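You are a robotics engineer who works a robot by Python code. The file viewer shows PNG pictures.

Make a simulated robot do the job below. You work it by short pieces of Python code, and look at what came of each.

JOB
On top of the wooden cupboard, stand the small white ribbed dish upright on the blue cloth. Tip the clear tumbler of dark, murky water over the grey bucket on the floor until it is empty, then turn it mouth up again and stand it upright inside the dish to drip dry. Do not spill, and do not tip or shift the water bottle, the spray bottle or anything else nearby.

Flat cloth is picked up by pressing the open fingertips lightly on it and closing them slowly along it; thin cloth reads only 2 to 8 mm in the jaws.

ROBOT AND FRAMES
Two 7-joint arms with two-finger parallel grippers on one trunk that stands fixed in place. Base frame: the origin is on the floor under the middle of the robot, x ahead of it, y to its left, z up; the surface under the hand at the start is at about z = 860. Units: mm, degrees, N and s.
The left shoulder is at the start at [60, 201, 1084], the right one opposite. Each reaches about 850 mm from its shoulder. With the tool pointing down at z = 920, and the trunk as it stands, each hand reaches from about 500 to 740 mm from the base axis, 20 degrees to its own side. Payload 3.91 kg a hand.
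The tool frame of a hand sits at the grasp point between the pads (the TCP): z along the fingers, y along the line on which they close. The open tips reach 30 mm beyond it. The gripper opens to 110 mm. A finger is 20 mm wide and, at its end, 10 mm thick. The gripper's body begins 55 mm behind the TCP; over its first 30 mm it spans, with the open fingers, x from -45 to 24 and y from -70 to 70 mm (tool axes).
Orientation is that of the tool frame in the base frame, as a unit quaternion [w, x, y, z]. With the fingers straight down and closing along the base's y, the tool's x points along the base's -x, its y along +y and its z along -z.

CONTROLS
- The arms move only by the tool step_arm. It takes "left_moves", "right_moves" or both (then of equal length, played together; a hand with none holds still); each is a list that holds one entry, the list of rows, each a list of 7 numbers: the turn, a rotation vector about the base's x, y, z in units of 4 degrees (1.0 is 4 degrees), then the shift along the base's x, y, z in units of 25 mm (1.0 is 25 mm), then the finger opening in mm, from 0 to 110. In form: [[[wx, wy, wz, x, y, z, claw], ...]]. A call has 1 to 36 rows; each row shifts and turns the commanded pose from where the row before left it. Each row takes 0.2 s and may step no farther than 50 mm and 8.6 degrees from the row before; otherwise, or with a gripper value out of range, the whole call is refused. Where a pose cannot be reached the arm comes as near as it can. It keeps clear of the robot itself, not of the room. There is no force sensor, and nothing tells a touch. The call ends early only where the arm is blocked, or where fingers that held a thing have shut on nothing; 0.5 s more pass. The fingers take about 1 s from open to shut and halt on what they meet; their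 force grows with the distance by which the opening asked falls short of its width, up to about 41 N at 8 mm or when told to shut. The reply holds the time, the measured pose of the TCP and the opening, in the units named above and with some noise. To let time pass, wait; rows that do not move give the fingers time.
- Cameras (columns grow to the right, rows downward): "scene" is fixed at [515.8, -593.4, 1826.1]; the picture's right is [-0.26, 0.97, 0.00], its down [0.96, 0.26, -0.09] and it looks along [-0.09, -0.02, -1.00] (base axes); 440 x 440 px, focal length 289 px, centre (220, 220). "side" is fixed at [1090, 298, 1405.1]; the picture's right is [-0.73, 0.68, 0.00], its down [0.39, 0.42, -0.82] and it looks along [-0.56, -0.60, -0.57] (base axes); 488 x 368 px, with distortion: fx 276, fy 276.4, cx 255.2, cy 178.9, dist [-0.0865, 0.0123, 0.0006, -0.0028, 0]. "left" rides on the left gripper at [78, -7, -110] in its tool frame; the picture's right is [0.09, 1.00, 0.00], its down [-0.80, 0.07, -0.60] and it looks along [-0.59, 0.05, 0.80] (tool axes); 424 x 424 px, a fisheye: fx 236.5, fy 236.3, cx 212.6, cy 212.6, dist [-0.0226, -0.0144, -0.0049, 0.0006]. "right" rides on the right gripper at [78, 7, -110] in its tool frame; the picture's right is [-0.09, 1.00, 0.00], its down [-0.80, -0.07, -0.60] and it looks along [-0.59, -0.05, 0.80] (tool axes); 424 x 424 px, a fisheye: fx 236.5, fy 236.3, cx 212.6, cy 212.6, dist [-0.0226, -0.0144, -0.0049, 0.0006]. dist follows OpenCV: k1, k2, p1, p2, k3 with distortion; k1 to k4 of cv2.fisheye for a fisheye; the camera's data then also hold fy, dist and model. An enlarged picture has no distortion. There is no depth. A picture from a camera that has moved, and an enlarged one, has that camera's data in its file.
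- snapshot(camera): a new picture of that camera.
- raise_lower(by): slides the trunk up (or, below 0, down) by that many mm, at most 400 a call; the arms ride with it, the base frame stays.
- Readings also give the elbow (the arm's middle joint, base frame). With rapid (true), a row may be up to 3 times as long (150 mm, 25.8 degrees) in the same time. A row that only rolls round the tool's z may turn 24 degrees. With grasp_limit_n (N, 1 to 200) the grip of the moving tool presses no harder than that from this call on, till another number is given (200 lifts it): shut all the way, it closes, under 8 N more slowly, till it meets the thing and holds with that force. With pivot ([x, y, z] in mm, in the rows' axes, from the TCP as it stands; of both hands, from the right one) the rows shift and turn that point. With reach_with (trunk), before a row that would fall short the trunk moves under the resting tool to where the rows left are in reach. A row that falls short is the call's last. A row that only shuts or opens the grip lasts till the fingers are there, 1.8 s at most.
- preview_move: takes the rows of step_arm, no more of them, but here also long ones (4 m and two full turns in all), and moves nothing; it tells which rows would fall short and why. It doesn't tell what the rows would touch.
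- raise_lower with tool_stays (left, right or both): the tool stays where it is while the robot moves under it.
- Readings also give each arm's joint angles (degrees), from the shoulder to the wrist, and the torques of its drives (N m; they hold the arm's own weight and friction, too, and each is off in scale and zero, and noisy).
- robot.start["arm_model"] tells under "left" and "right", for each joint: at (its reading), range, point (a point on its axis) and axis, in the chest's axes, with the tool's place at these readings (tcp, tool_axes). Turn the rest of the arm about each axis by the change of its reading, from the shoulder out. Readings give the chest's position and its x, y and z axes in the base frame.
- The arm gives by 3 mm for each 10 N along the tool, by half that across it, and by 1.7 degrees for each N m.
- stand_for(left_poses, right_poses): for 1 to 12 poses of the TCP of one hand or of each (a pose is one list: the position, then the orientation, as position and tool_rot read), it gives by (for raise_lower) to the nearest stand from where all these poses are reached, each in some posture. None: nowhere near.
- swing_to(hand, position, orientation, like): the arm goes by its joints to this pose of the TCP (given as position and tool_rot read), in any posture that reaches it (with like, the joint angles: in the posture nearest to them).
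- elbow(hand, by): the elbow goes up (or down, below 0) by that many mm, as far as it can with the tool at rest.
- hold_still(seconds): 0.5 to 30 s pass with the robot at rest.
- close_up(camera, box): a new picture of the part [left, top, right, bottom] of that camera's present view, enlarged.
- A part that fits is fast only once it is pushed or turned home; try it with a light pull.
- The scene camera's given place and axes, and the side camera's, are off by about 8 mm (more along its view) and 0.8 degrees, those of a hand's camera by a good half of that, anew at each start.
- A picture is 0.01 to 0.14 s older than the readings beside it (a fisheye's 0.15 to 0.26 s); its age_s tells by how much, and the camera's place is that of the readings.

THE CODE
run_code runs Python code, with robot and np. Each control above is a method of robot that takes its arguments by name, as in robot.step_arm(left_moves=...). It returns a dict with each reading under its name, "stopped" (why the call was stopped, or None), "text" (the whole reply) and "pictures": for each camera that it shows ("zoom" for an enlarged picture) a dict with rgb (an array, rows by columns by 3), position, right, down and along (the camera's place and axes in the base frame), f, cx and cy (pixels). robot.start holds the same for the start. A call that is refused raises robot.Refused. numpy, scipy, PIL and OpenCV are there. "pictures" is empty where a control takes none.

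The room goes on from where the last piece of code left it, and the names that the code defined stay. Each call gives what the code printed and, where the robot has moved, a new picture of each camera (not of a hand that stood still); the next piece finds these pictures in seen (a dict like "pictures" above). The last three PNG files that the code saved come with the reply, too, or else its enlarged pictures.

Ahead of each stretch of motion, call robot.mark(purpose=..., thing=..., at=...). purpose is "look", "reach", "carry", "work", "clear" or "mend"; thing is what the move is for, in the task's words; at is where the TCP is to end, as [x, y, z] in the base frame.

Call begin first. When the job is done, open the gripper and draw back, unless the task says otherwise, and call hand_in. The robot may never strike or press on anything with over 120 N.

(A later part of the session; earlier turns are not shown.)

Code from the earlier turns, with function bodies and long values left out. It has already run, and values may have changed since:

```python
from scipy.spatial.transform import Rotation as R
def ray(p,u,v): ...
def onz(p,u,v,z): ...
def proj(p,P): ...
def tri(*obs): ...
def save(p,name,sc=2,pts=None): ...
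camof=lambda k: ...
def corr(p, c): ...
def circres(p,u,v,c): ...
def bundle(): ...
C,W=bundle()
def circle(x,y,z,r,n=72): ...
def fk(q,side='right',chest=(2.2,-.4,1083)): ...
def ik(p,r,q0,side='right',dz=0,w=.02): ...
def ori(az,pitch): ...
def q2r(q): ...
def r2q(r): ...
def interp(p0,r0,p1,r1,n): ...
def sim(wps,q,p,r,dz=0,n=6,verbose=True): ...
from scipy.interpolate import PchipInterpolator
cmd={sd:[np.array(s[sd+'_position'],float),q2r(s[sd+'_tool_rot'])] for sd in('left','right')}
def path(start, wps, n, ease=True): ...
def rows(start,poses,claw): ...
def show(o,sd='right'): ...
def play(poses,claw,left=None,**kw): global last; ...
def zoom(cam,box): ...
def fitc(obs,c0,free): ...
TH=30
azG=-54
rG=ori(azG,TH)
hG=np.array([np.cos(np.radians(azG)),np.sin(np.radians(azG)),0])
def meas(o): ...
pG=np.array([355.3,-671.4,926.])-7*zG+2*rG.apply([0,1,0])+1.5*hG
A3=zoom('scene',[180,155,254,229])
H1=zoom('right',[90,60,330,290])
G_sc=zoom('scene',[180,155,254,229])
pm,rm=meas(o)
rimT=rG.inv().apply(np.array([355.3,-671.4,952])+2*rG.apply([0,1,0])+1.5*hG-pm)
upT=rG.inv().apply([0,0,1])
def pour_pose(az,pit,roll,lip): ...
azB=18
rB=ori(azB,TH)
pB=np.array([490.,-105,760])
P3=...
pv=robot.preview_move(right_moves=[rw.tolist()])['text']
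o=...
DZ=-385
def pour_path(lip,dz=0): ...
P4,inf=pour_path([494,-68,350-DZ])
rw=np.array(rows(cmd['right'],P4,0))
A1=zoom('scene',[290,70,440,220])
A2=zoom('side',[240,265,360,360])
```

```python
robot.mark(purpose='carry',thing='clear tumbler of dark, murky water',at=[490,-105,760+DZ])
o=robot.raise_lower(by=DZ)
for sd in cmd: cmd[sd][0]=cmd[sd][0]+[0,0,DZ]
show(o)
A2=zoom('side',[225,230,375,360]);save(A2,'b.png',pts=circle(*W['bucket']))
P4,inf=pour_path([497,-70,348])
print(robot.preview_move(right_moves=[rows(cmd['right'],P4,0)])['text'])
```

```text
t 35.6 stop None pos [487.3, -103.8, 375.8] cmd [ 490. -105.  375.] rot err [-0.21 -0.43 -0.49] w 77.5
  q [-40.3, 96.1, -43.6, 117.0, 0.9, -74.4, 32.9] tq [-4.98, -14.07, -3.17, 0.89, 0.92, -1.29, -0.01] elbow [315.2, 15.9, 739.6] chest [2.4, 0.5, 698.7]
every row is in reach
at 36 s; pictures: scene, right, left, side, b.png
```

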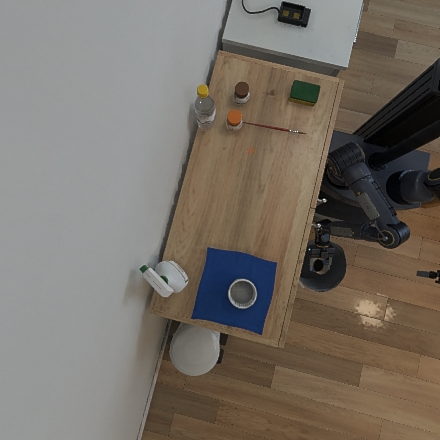

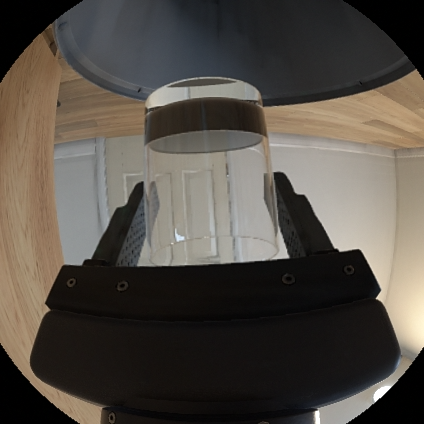

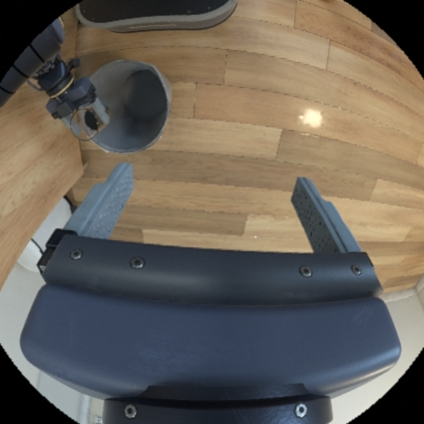

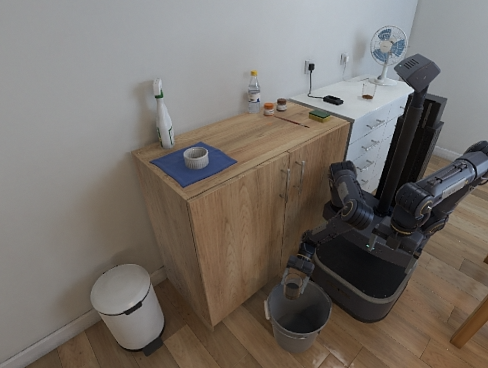

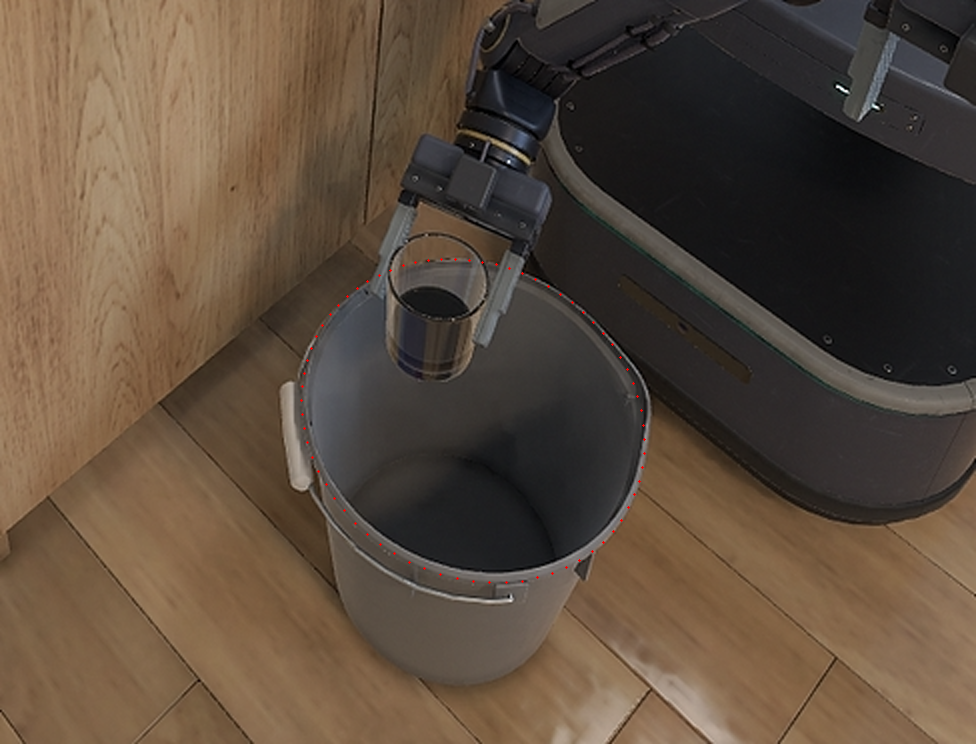

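```python
save(zoom('side',[335,65,405,118]),'a.png')
```

```text
at 36 s; pictures: a.png
```

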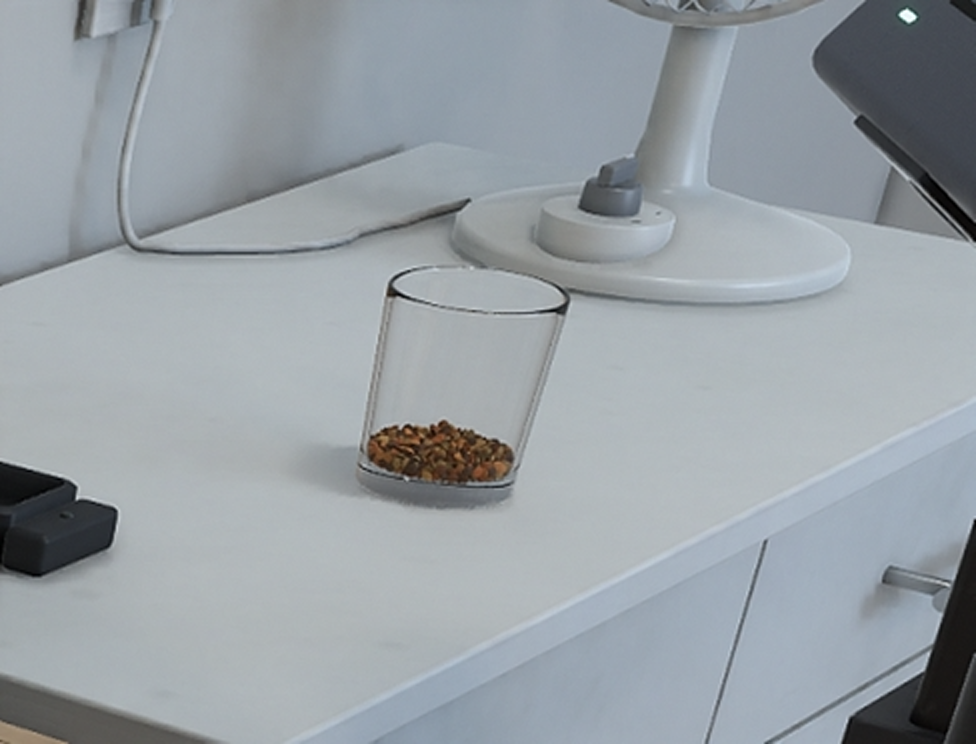

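```python
pLow=[cmd['right'][0].copy(),cmd['right'][1]]
robot.mark(purpose='work',thing='clear tumbler of dark, murky water',at=P4[-1][0].tolist())
o=play(P4,0)
o=robot.hold_still(seconds=1.5)
save(zoom('side',[235,235,365,355]),'a.png');save(zoom('right',[90,60,330,290]),'b.png');save(zoom('left',[50,45,180,175]),'c.png')
```

```text
t 43.3 stop None pos [487.4, -71.5, 398.5] cmd [488.7 -72.9 399.3] rot err [-0.04  0.14  0.49] w 77.4
  q [-55.0, 108.2, -48.2, 117.0, 16.3, -78.0, -105.2] tq [-4.37, -14.39, -4.78, 2.16, 1.16, -1.18, 0.0] elbow [244.7, 80.1, 692.1] chest [1.3, 1.2, 697.9]
at 45 s; pictures: scene, right, side, a.png, b.png, c.png
```

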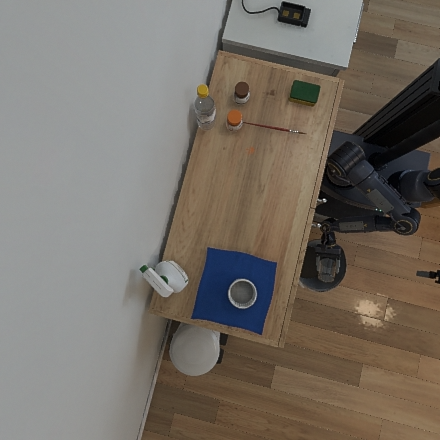

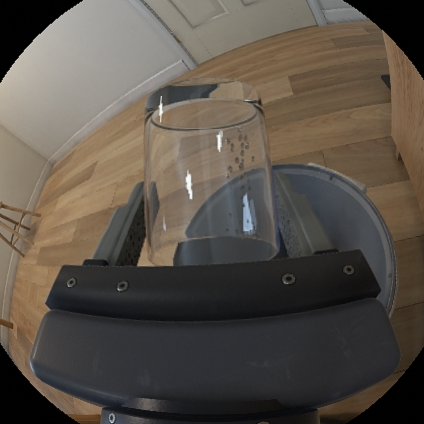

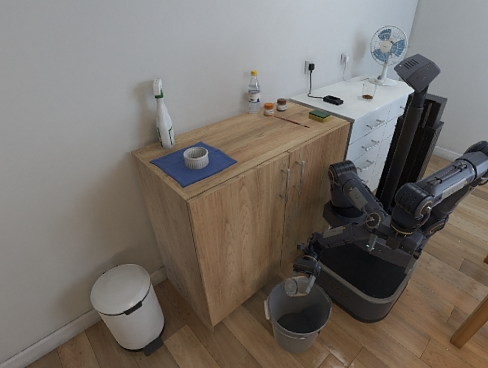

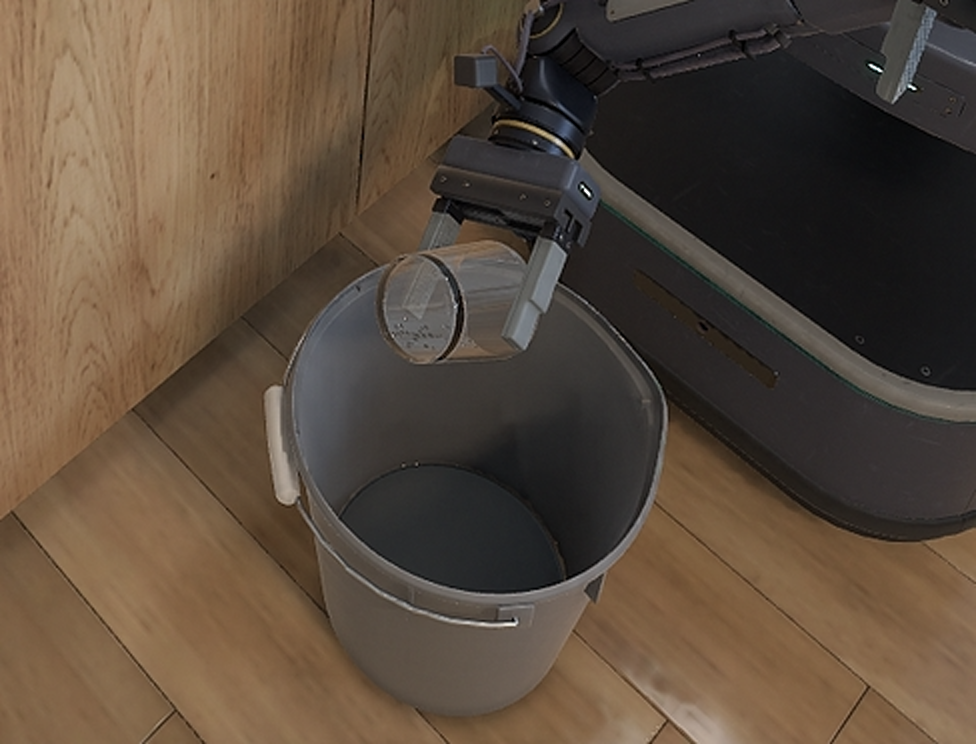

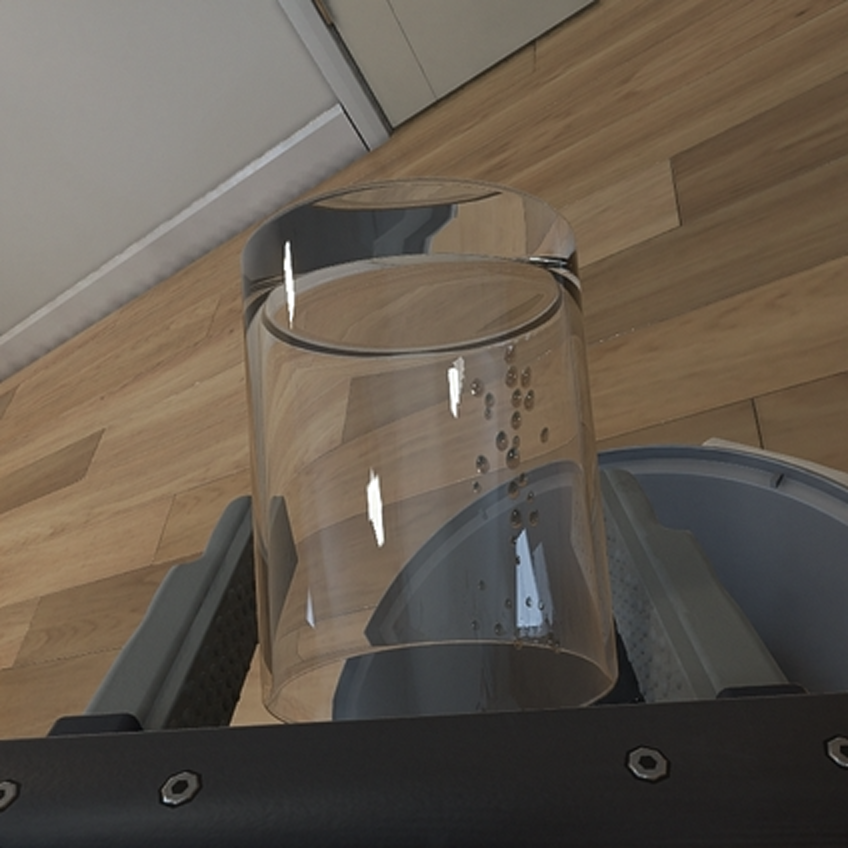

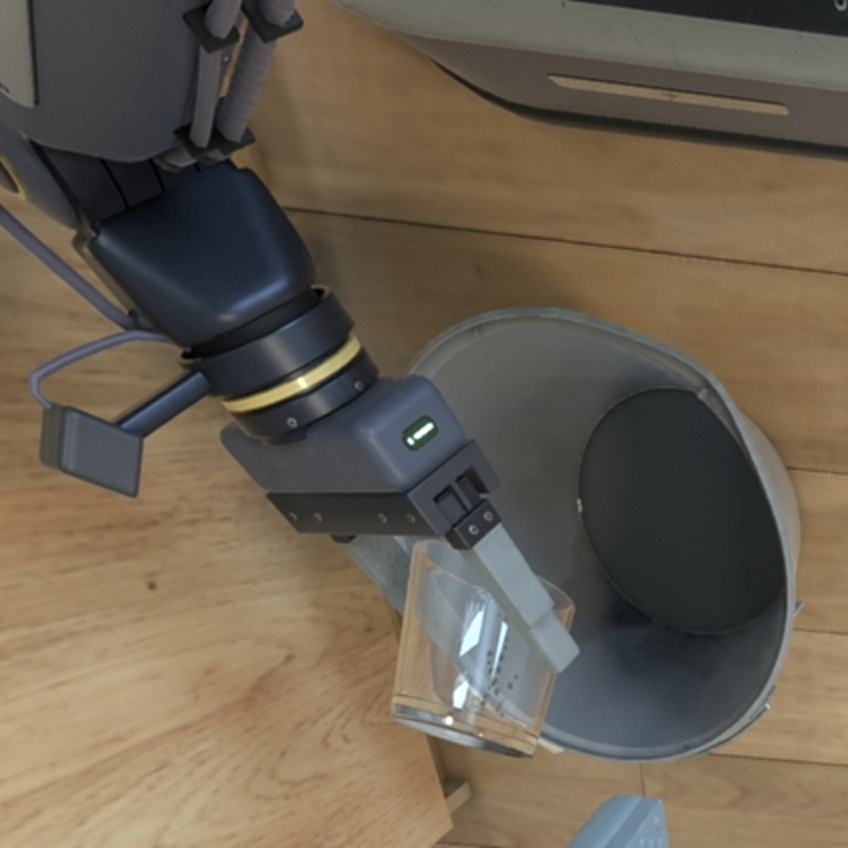

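```python
n=24;t=(np.arange(n)+.5)/n;v=np.minimum(1,np.minimum(t,1-t)/.15);u=np.cumsum(v)/v.sum()
pa=cmd['right'][0].copy();pb=np.array([494.,-100,430])
P5=[(pa+(pb-pa)*k,ori(azB,20+10*k)*R.from_euler('z',-152*(1-k),degrees=True)) for k in u]
pv=robot.preview_move(right_moves=[rows(cmd['right'],P5,0)])['text'];print(pv)
if 'every row' in pv:
    robot.mark(purpose='work',thing='clear tumbler',at=pb.tolist())
    o=play(P5,0)
    if not o['stopped'] and o['right_elbow'][1]>-180:
        robot.mark(purpose='carry',thing='clear tumbler',at=[641,-494,944])
        o=robot.raise_lower(by=-DZ)
        for sd in cmd: cmd[sd][0]=cmd[sd][0]-[0,0,DZ]
        show(o)
save(zoom('right',[90,60,330,290]),'b.png')
D_sc=zoom('scene',[205,256,279,330]);D_sd=zoom('side',[165,130,230,180])
PP=circle(647.6,-497.4,911,45.1)
save(D_sc,'a.png',pts=PP);save(D_sd,'c.png',pts=PP)
```

```text
every row is in reach
t 49.9 stop None pos [493.8, -98.7, 430.0] cmd [ 494. -100.  430.] rot err [-0.14 -0.   -0.28] w 77.4
  q [-4.6, 66.7, -7.0, 122.3, -7.1, -65.4, -17.0] tq [-6.06, -14.83, 2.61, 0.18, -0.29, -1.39, 0.01] elbow [369.6, -223.3, 833.8] chest [2.0, 0.7, 698.1]
at 50 s; pictures: scene, right, side, b.png, a.png, c.png
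```

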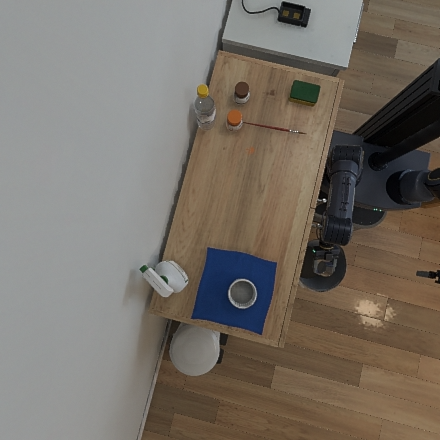

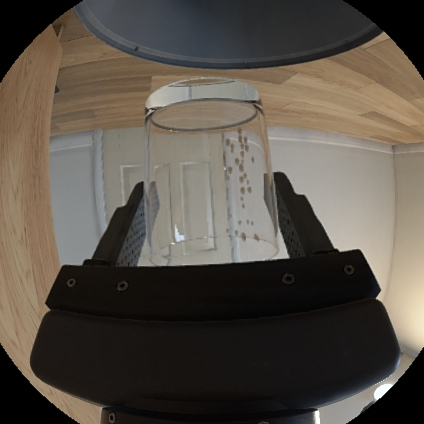

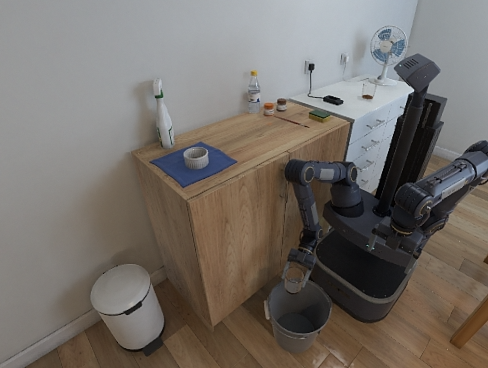

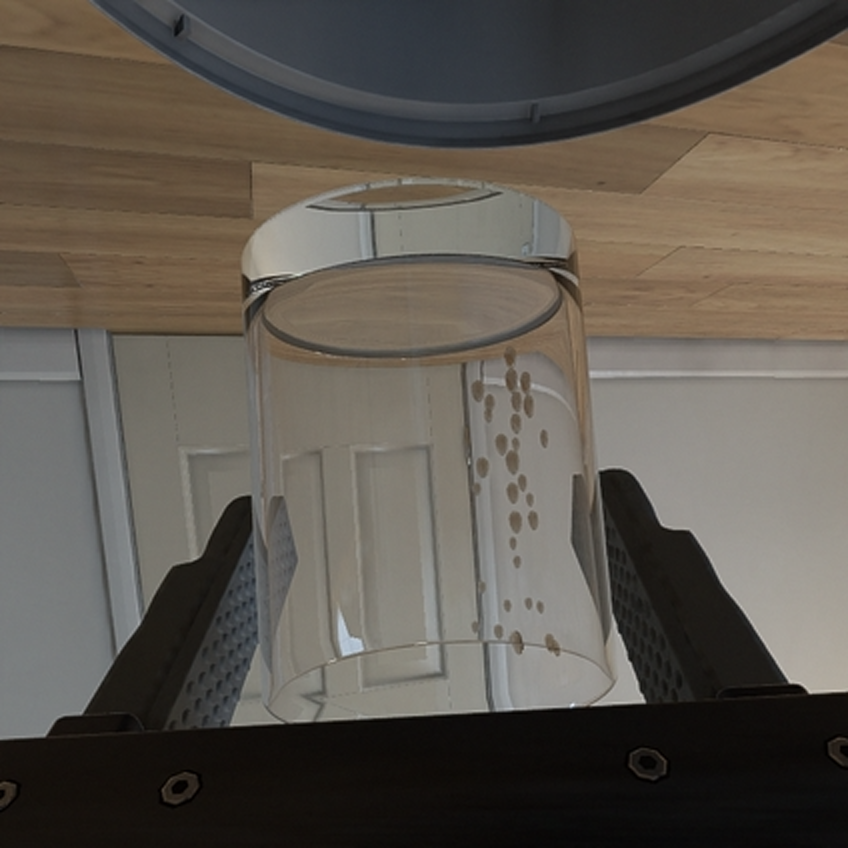

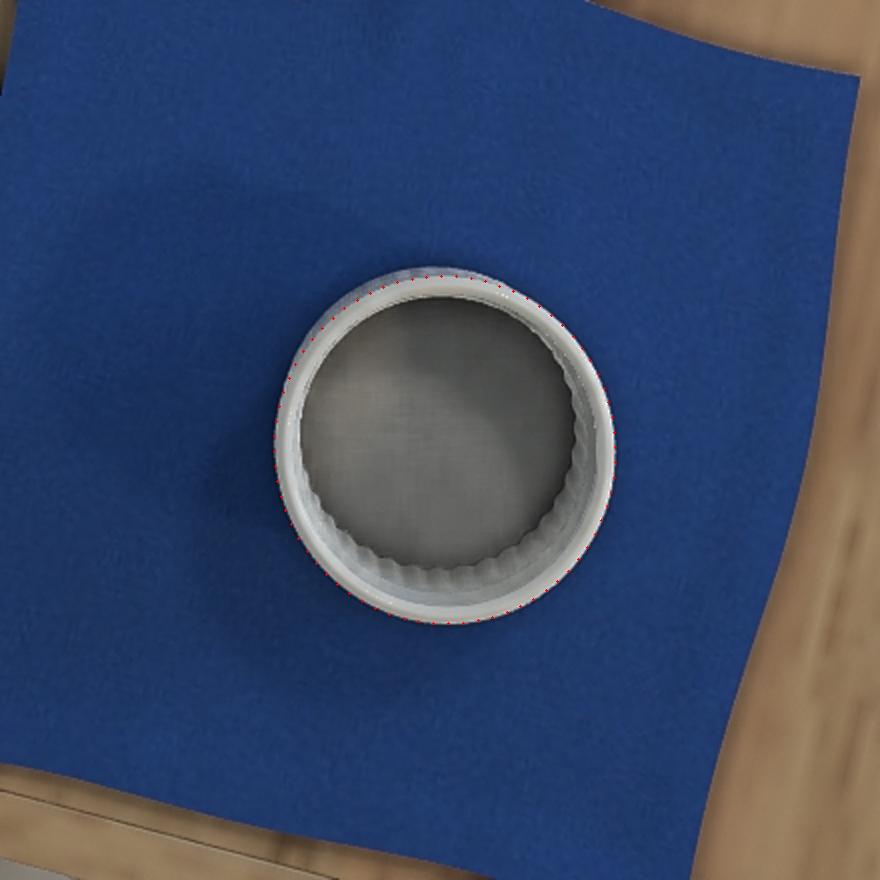

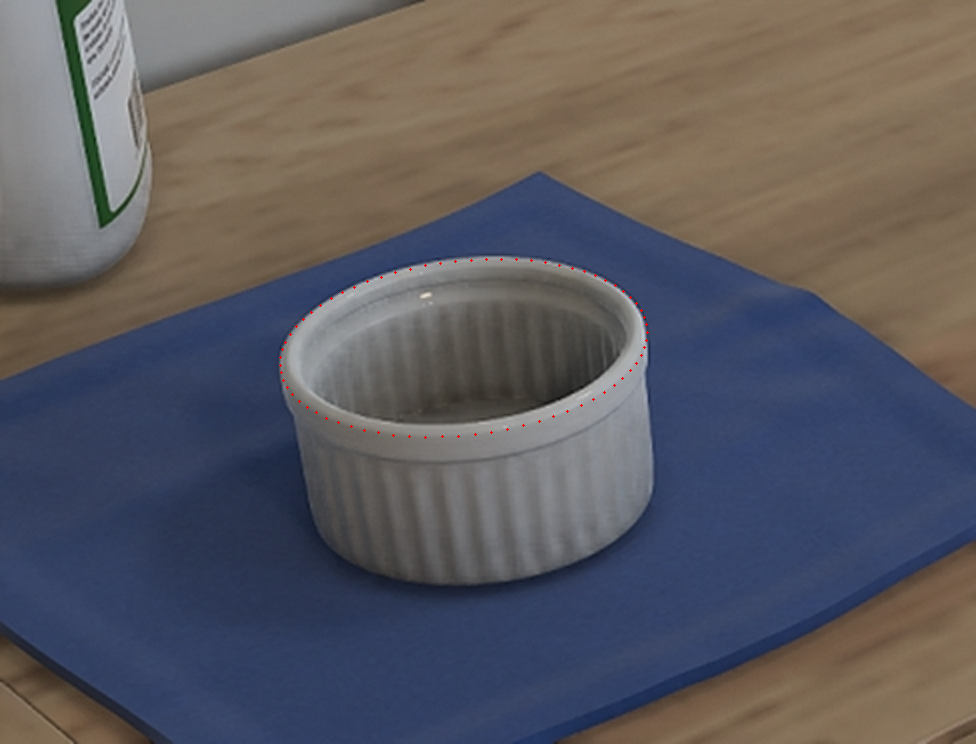

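```python
save(zoom('scene',[292,180,366,254]),'a.png',pts=np.array([W['h1'],W['h2'],o['right_elbow']]))
save(zoom('side',[262,140,342,215]),'b.png',pts=np.array([W['h1'],W['h2'],o['right_elbow']]))
```

```text
at 50 s; pictures: a.png, b.png
```

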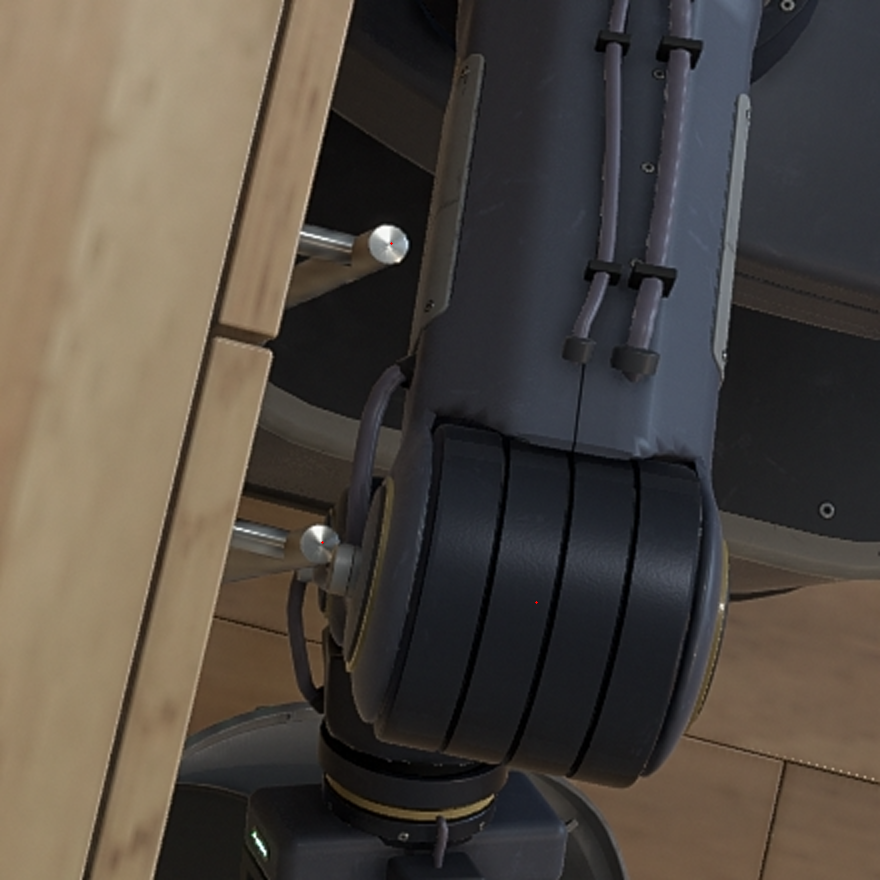

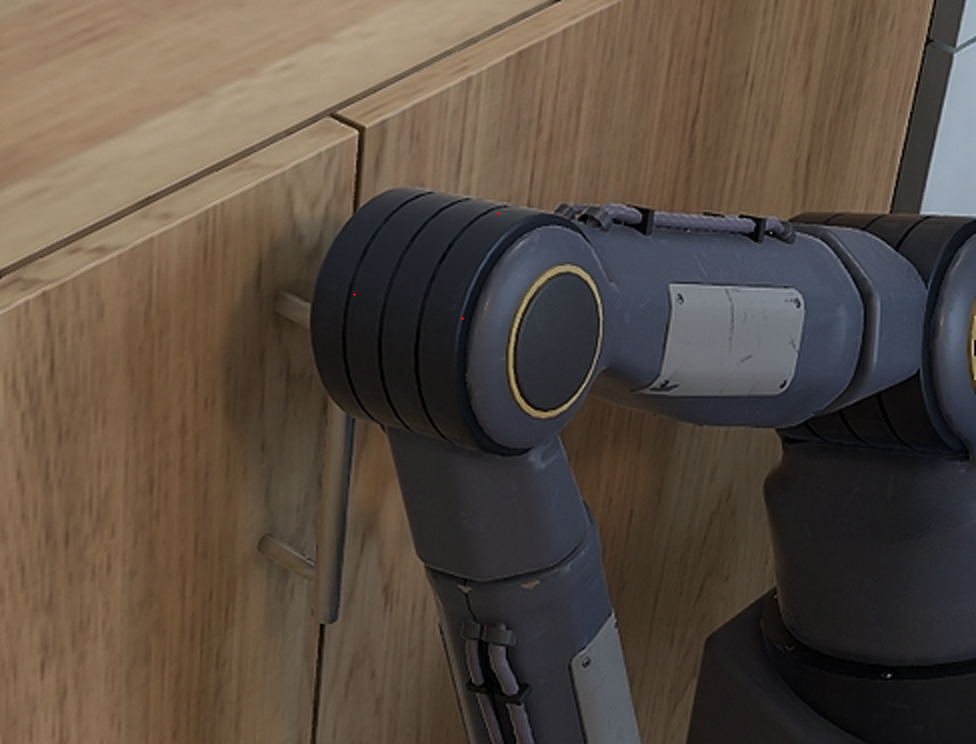

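```python
robot.mark(purpose='carry',thing='clear tumbler',at=[641,-494,944])
o=robot.raise_lower(by=-DZ)
for sd in cmd: cmd[sd][0]=cmd[sd][0]-[0,0,DZ]
show(o)
save(zoom('scene',[292,180,366,254]),'a.png',pts=np.array([W['h1'],W['h2'],W['gap']]))
for azP in(-10,-20,-30):
    rP=ori(azP,TH)
    sim([('up',[520,-130,990],ori(12,TH)),('mid',[600,-350,1015],ori((12+azP)/2-3,TH)),('hov',[641,-494,995],rP),('dn',[641,-494,944],rP)],np.array(o['right_joint angles']),*cmd['right'])
```

```text
t 55.1 stop None pos [493.0, -97.9, 814.3] cmd [ 494. -100.  815.] rot err [-0.18 -0.07 -0.17] w 77.4
  q [-4.4, 66.6, -6.7, 122.5, -7.1, -65.6, -17.3] tq [-5.68, -14.99, 2.7, 0.28, -0.38, -1.44, -0.02] elbow [367.9, -224.6, 1219.1] chest [3.4, 0.0, 1083.7]
up [-14.  32.  -8. 128.   6. -37. -21.] err 0.0 elb [ 233. -258. 1369.] wr [ 346. -167. 1093.]
mid [ 17.  28.  -3. 106. -20. -18.  -5.] err 0.0 elb [ 213. -345. 1348.] wr [ 423. -344. 1118.]
hov [ 40.  39.  14.  84. -36.  -7.   3.] err 0.0 elb [ 222. -418. 1286.] wr [ 466. -463. 1097.]
dn [ 39.  44.  10.  84. -35. -13.   1.] err 0.0 elb [ 243. -423. 1261.] wr [ 466. -463. 1047.]
up [-14.  32.  -8. 128.   6. -37. -21.] err 0.0 elb [ 233. -258. 1369.] wr [ 346. -167. 1093.]
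mid [  8.  29. -10. 107.  -7. -20. -11.] err 0.0 elb [ 221. -324. 1354.] wr [ 424. -328. 1118.]
hov [ 21.  38. -10.  86.  -9. -13.  -6.] err 0.0 elb [ 255. -361. 1308.] wr [ 474. -433. 1098.]
dn [ 24.  44.  -9.  86. -10. -18.  -6.] err 0.0 elb [ 276. -372. 1280.] wr [ 474. -433. 1047.]
up [-14.  32.  -8. 128.   6. -37. -21.] err 0.0 elb [ 233. -258. 1369.] wr [ 346. -167. 1093.]
mid [  1.  30. -17. 108.   5. -22. -17.] err 0.0 elb [ 228. -304. 1358.] wr [ 426. -313. 1118.]
hov [  6.  42. -27.  87.  17. -14. -14.] err 0.0 elb [ 283. -309. 1313.] wr [ 487. -405. 1098.]
dn [ 11.  47. -22.  86.  13. -20. -12.] err 0.0 elb [ 302. -324. 1285.] wr [ 487. -405. 1047.]
at 55 s; pictures: scene, right, left, side, a.png
```

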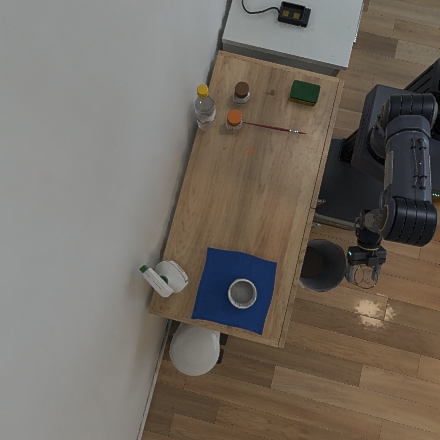

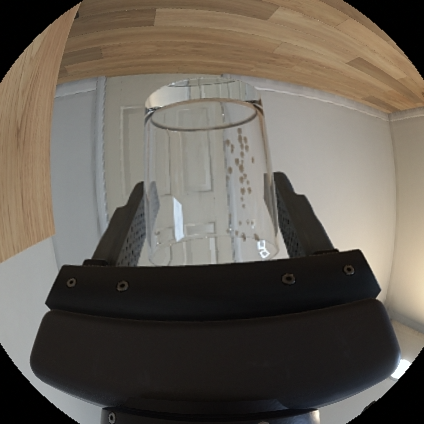

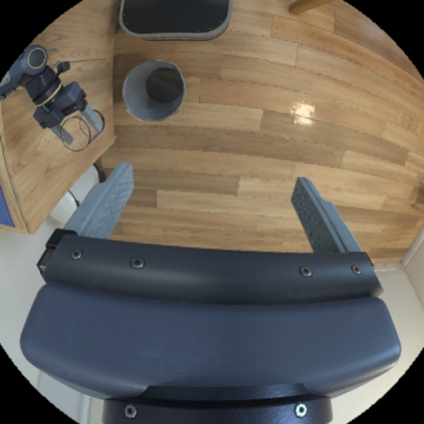

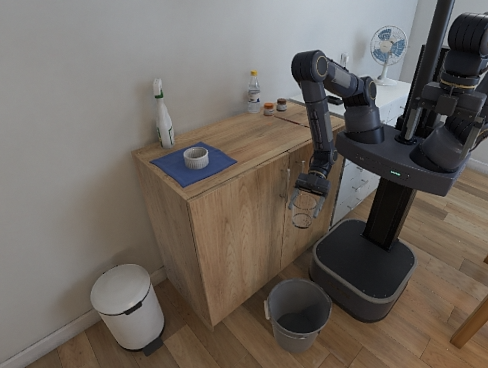

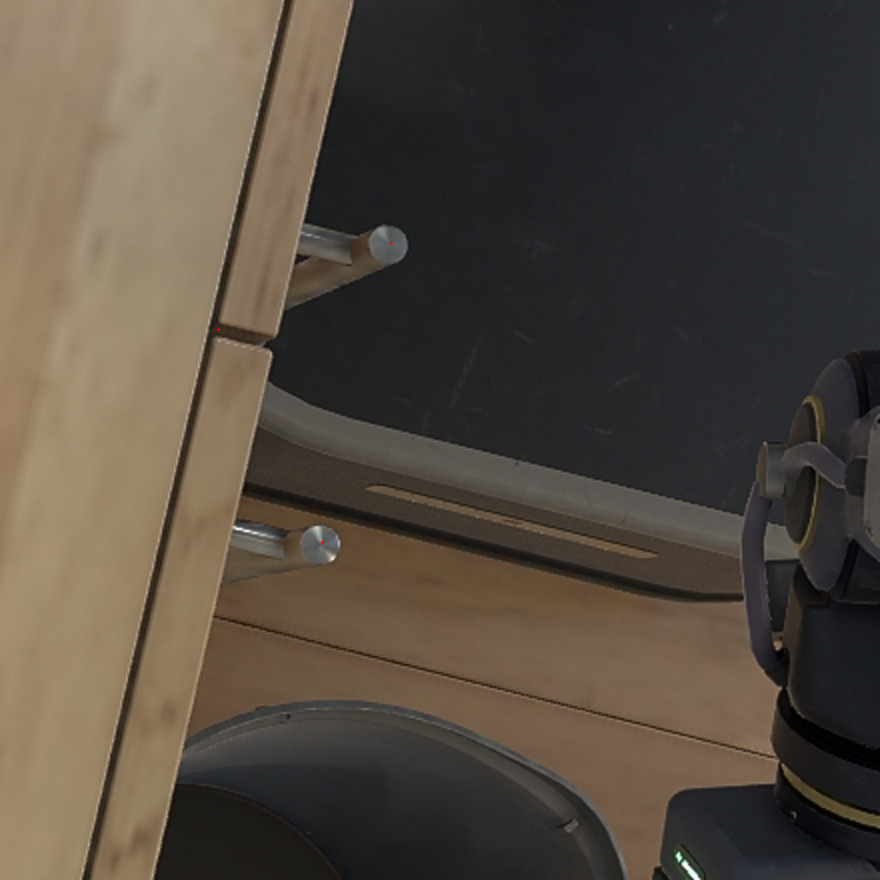

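```python
azP=-30;rP=ori(azP,TH);hP=np.array([np.cos(np.radians(azP)),np.sin(np.radians(azP)),0]);yP=rP.apply([0,1,0])
dish=np.array([647.6,-497.4,911])
pH=np.array([648.,-497.3,995])-7.5*hP
P6=path(cmd['right'],[([515,-135,950],ori(12,TH)),([585,-330,1020],ori(-12,TH)),(pH+[-7,16,22],ori(-29,TH)),(pH,rP)],25)
pv=robot.preview_move(right_moves=[rows(cmd['right'],P6+[(pH-[0,0,55],rP)],0)])['text'];print(pv)
if 'every row' in pv:
    robot.mark(purpose='carry',thing='clear tumbler',at=[641,-494,944])
    o=play(P6,0)
def views():
    global A1,A2,A3
    A1=zoom('side',[150,110,240,180]);A2=zoom('right',[90,10,330,250]);A3=zoom('scene',[205,256,279,330])
    pm,rm=meas(o);c=pm+7.5*hP
    PP=np.vstack([circle(*dish,45.1),circle(dish[0],dish[1],c[2]-69.5,35),circle(dish[0],dish[1],c[2]+21.7,39.7)])
    save(A1,'a.png',pts=PP);save(A2,'b.png',pts=PP);save(A3,'c.png',pts=PP)
views()
```

```text
every row is in reach
t 61.1 stop None pos [639.5, -491.8, 995.8] cmd [ 641.5 -493.5  995. ] rot err [-0.13  0.1  -0.35] w 77.4
  q [5.8, 40.7, -26.4, 87.5, 19.9, -14.9, -17.9] tq [-6.35, -16.48, 0.3, -6.42, -0.02, -1.38, -0.04] elbow [279.6, -306.2, 1316.4] chest [3.1, -0.9, 1084.3]
at 61 s; pictures: scene, right, side, a.png, b.png, c.png
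```

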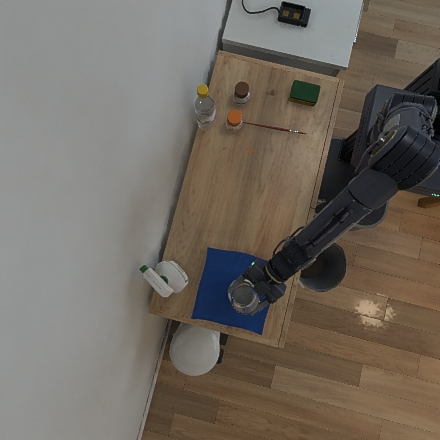

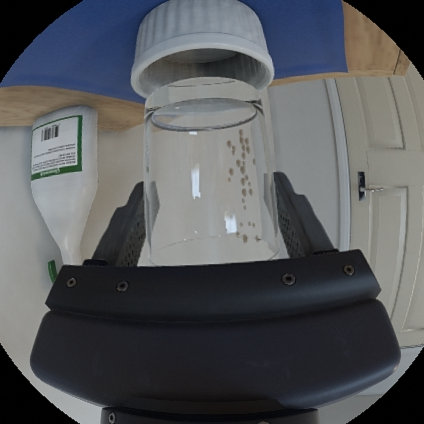

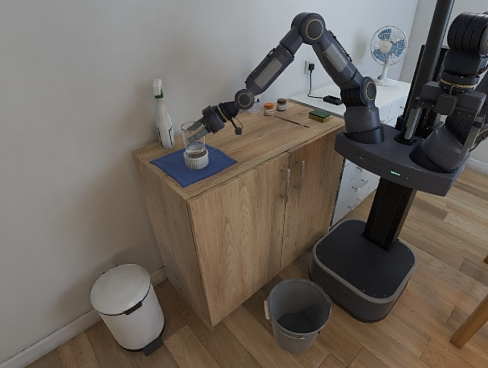

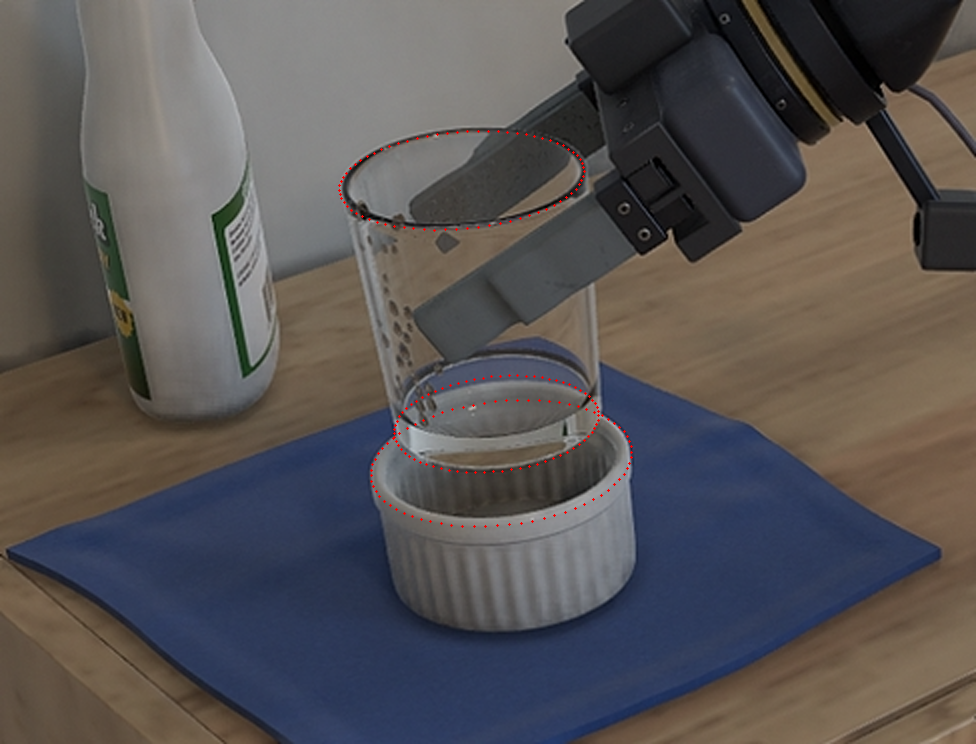

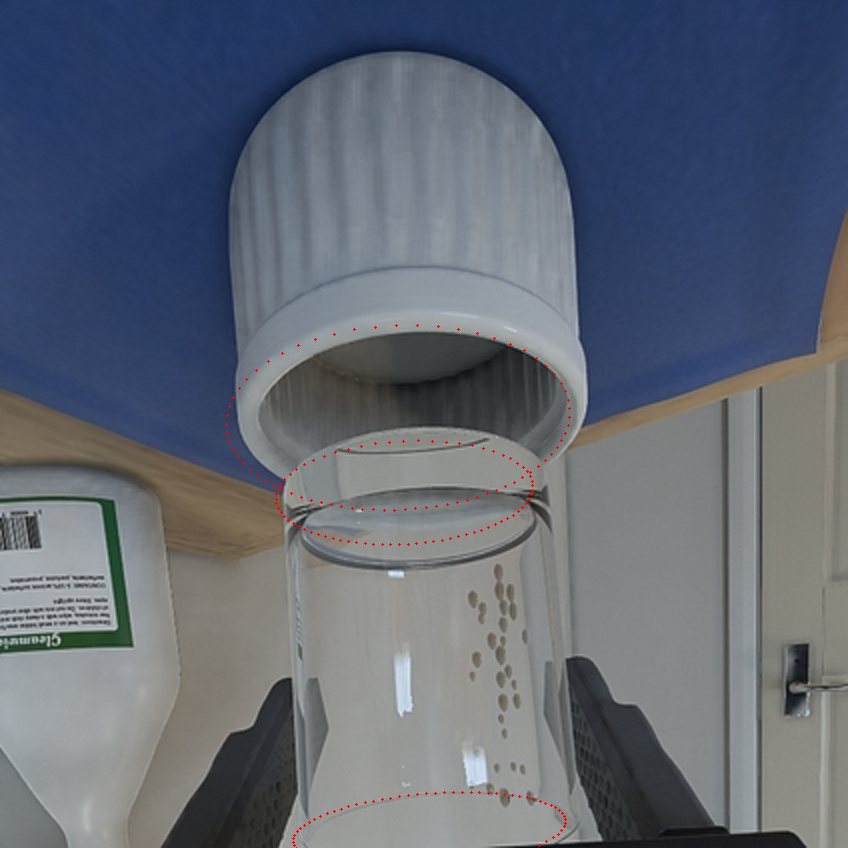

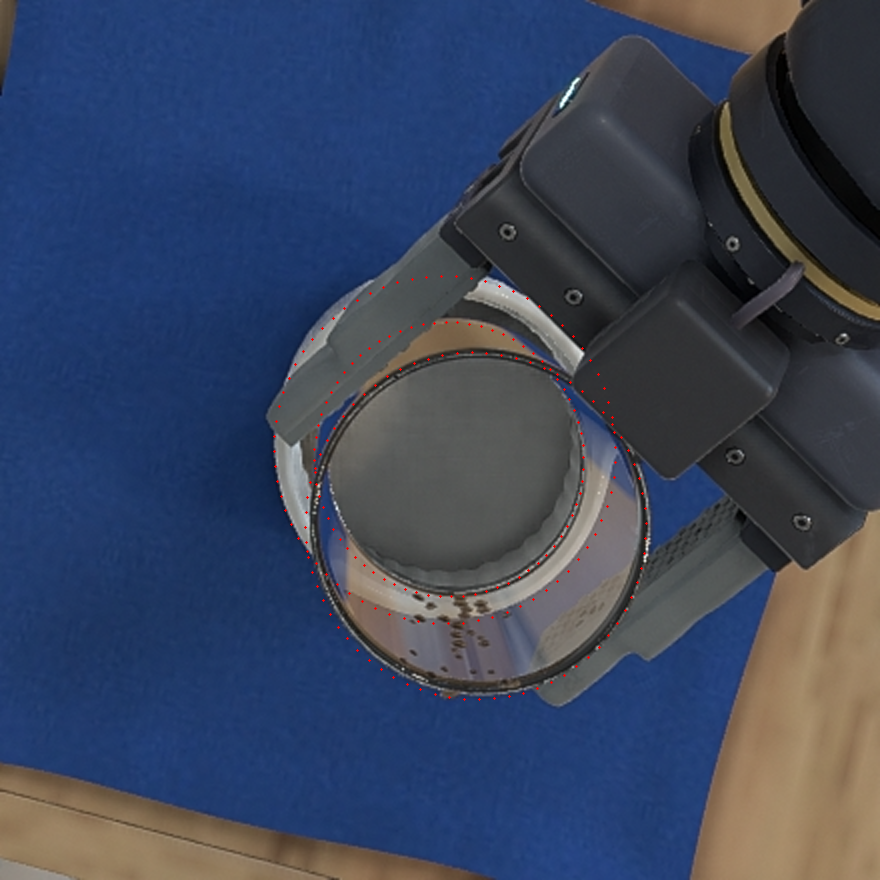

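```python
pE=pH+[0.5,-0.4,0];pE[2]=942
robot.mark(purpose='carry',thing='clear tumbler',at=pE.tolist())
o=play(path(cmd['right'],[(pE,rP)],12),0)
views()
```

```text
t 63.7 stop None pos [640.4, -492.2, 943.8] cmd [ 642. -494.  942.] rot err [-0.13  0.1  -0.35] w 77.4
  q [11.4, 46.3, -21.2, 87.2, 15.7, -21.2, -14.9] tq [-5.79, -16.87, 1.13, -6.31, -0.2, -1.5, 0.06] elbow [299.1, -326.8, 1289.1] chest [3.1, -0.9, 1084.3]
at 64 s; pictures: scene, right, side, a.png, b.png, c.png
```

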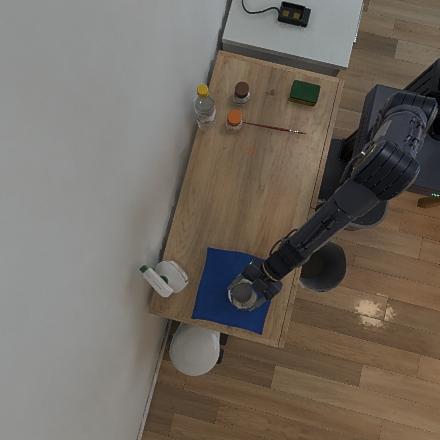

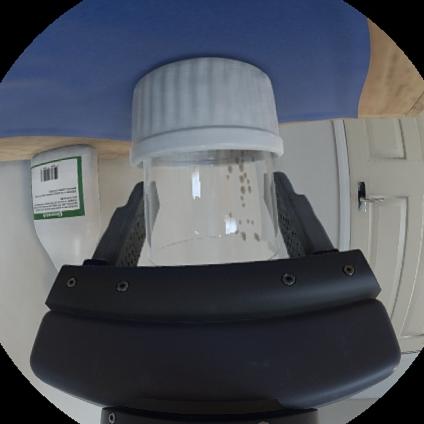

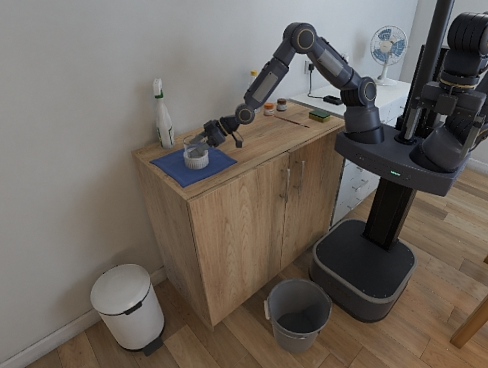

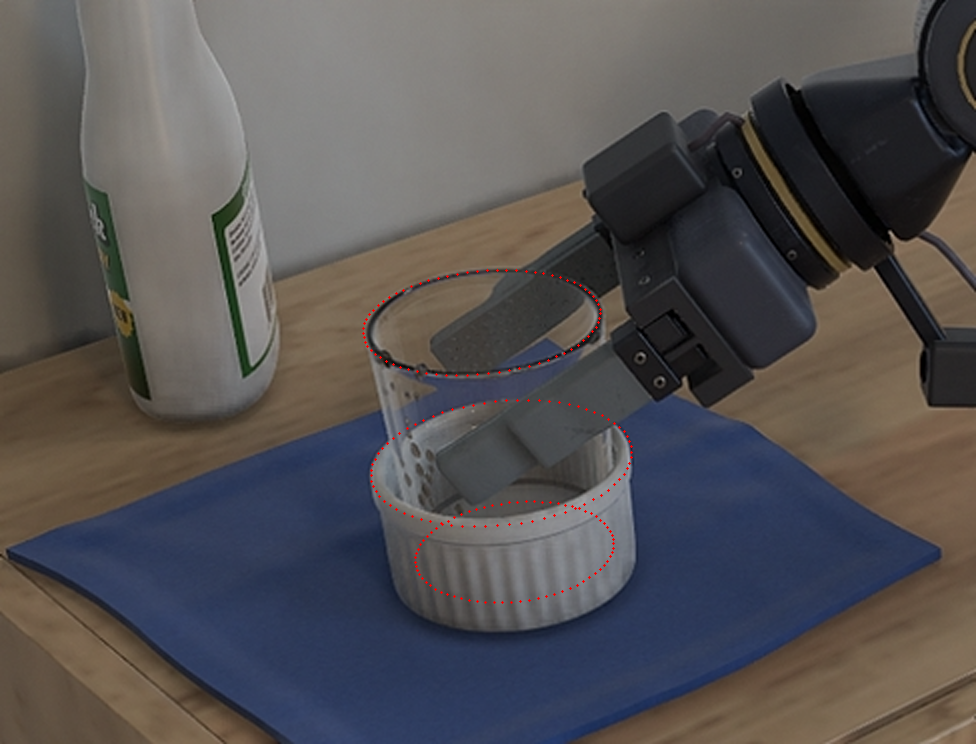

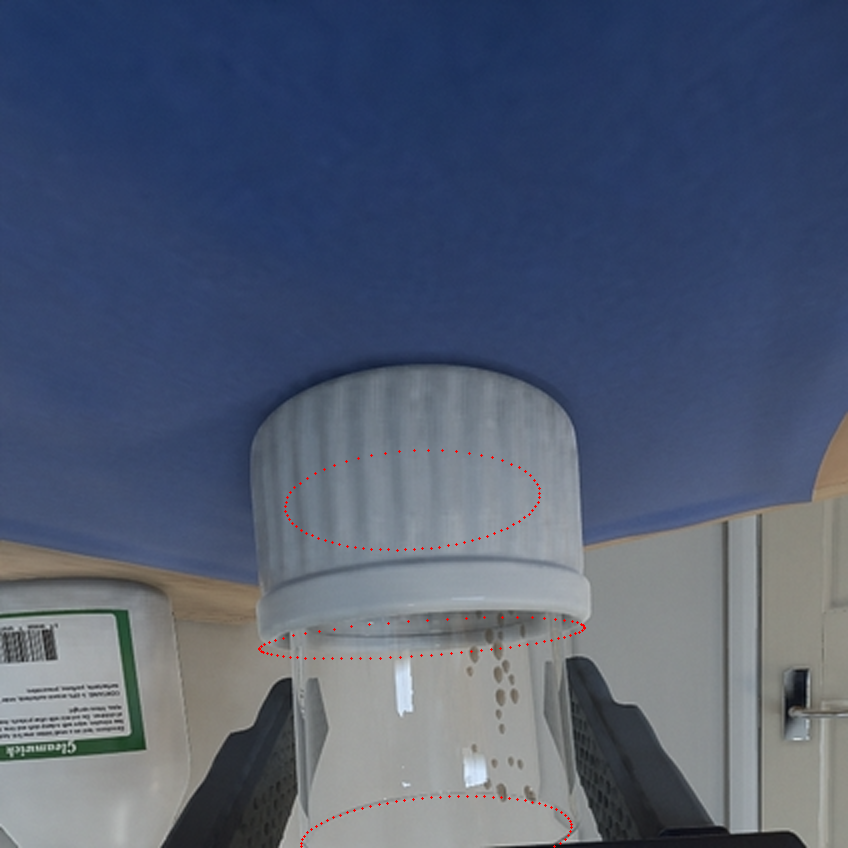

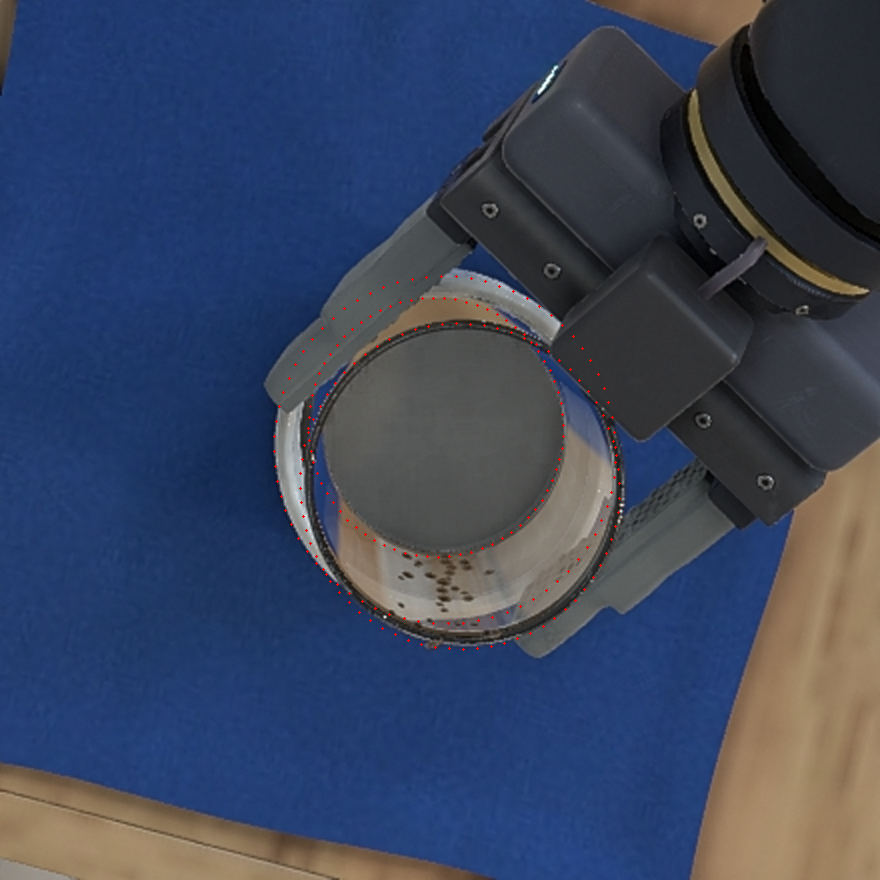

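```python
pE=pE-[0,0,3]
robot.mark(purpose='carry',thing='clear tumbler',at=pE.tolist())
o=play(path(cmd['right'],[(pE,rP)],2),0)
views()
```

```text
t 64.5 stop None pos [640.4, -490.7, 942.0] cmd [ 642. -494.  939.] rot err [-0.24 -0.07 -0.22] w 77.4
  q [11.6, 46.5, -21.0, 87.2, 15.5, -21.7, -14.8] tq [-5.27, -13.85, 1.13, -3.82, -0.07, -0.57, 0.06] elbow [300.1, -329.8, 1284.4] chest [2.7, -0.7, 1084.3]
at 64 s; pictures: scene, side, a.png, b.png, c.png
```

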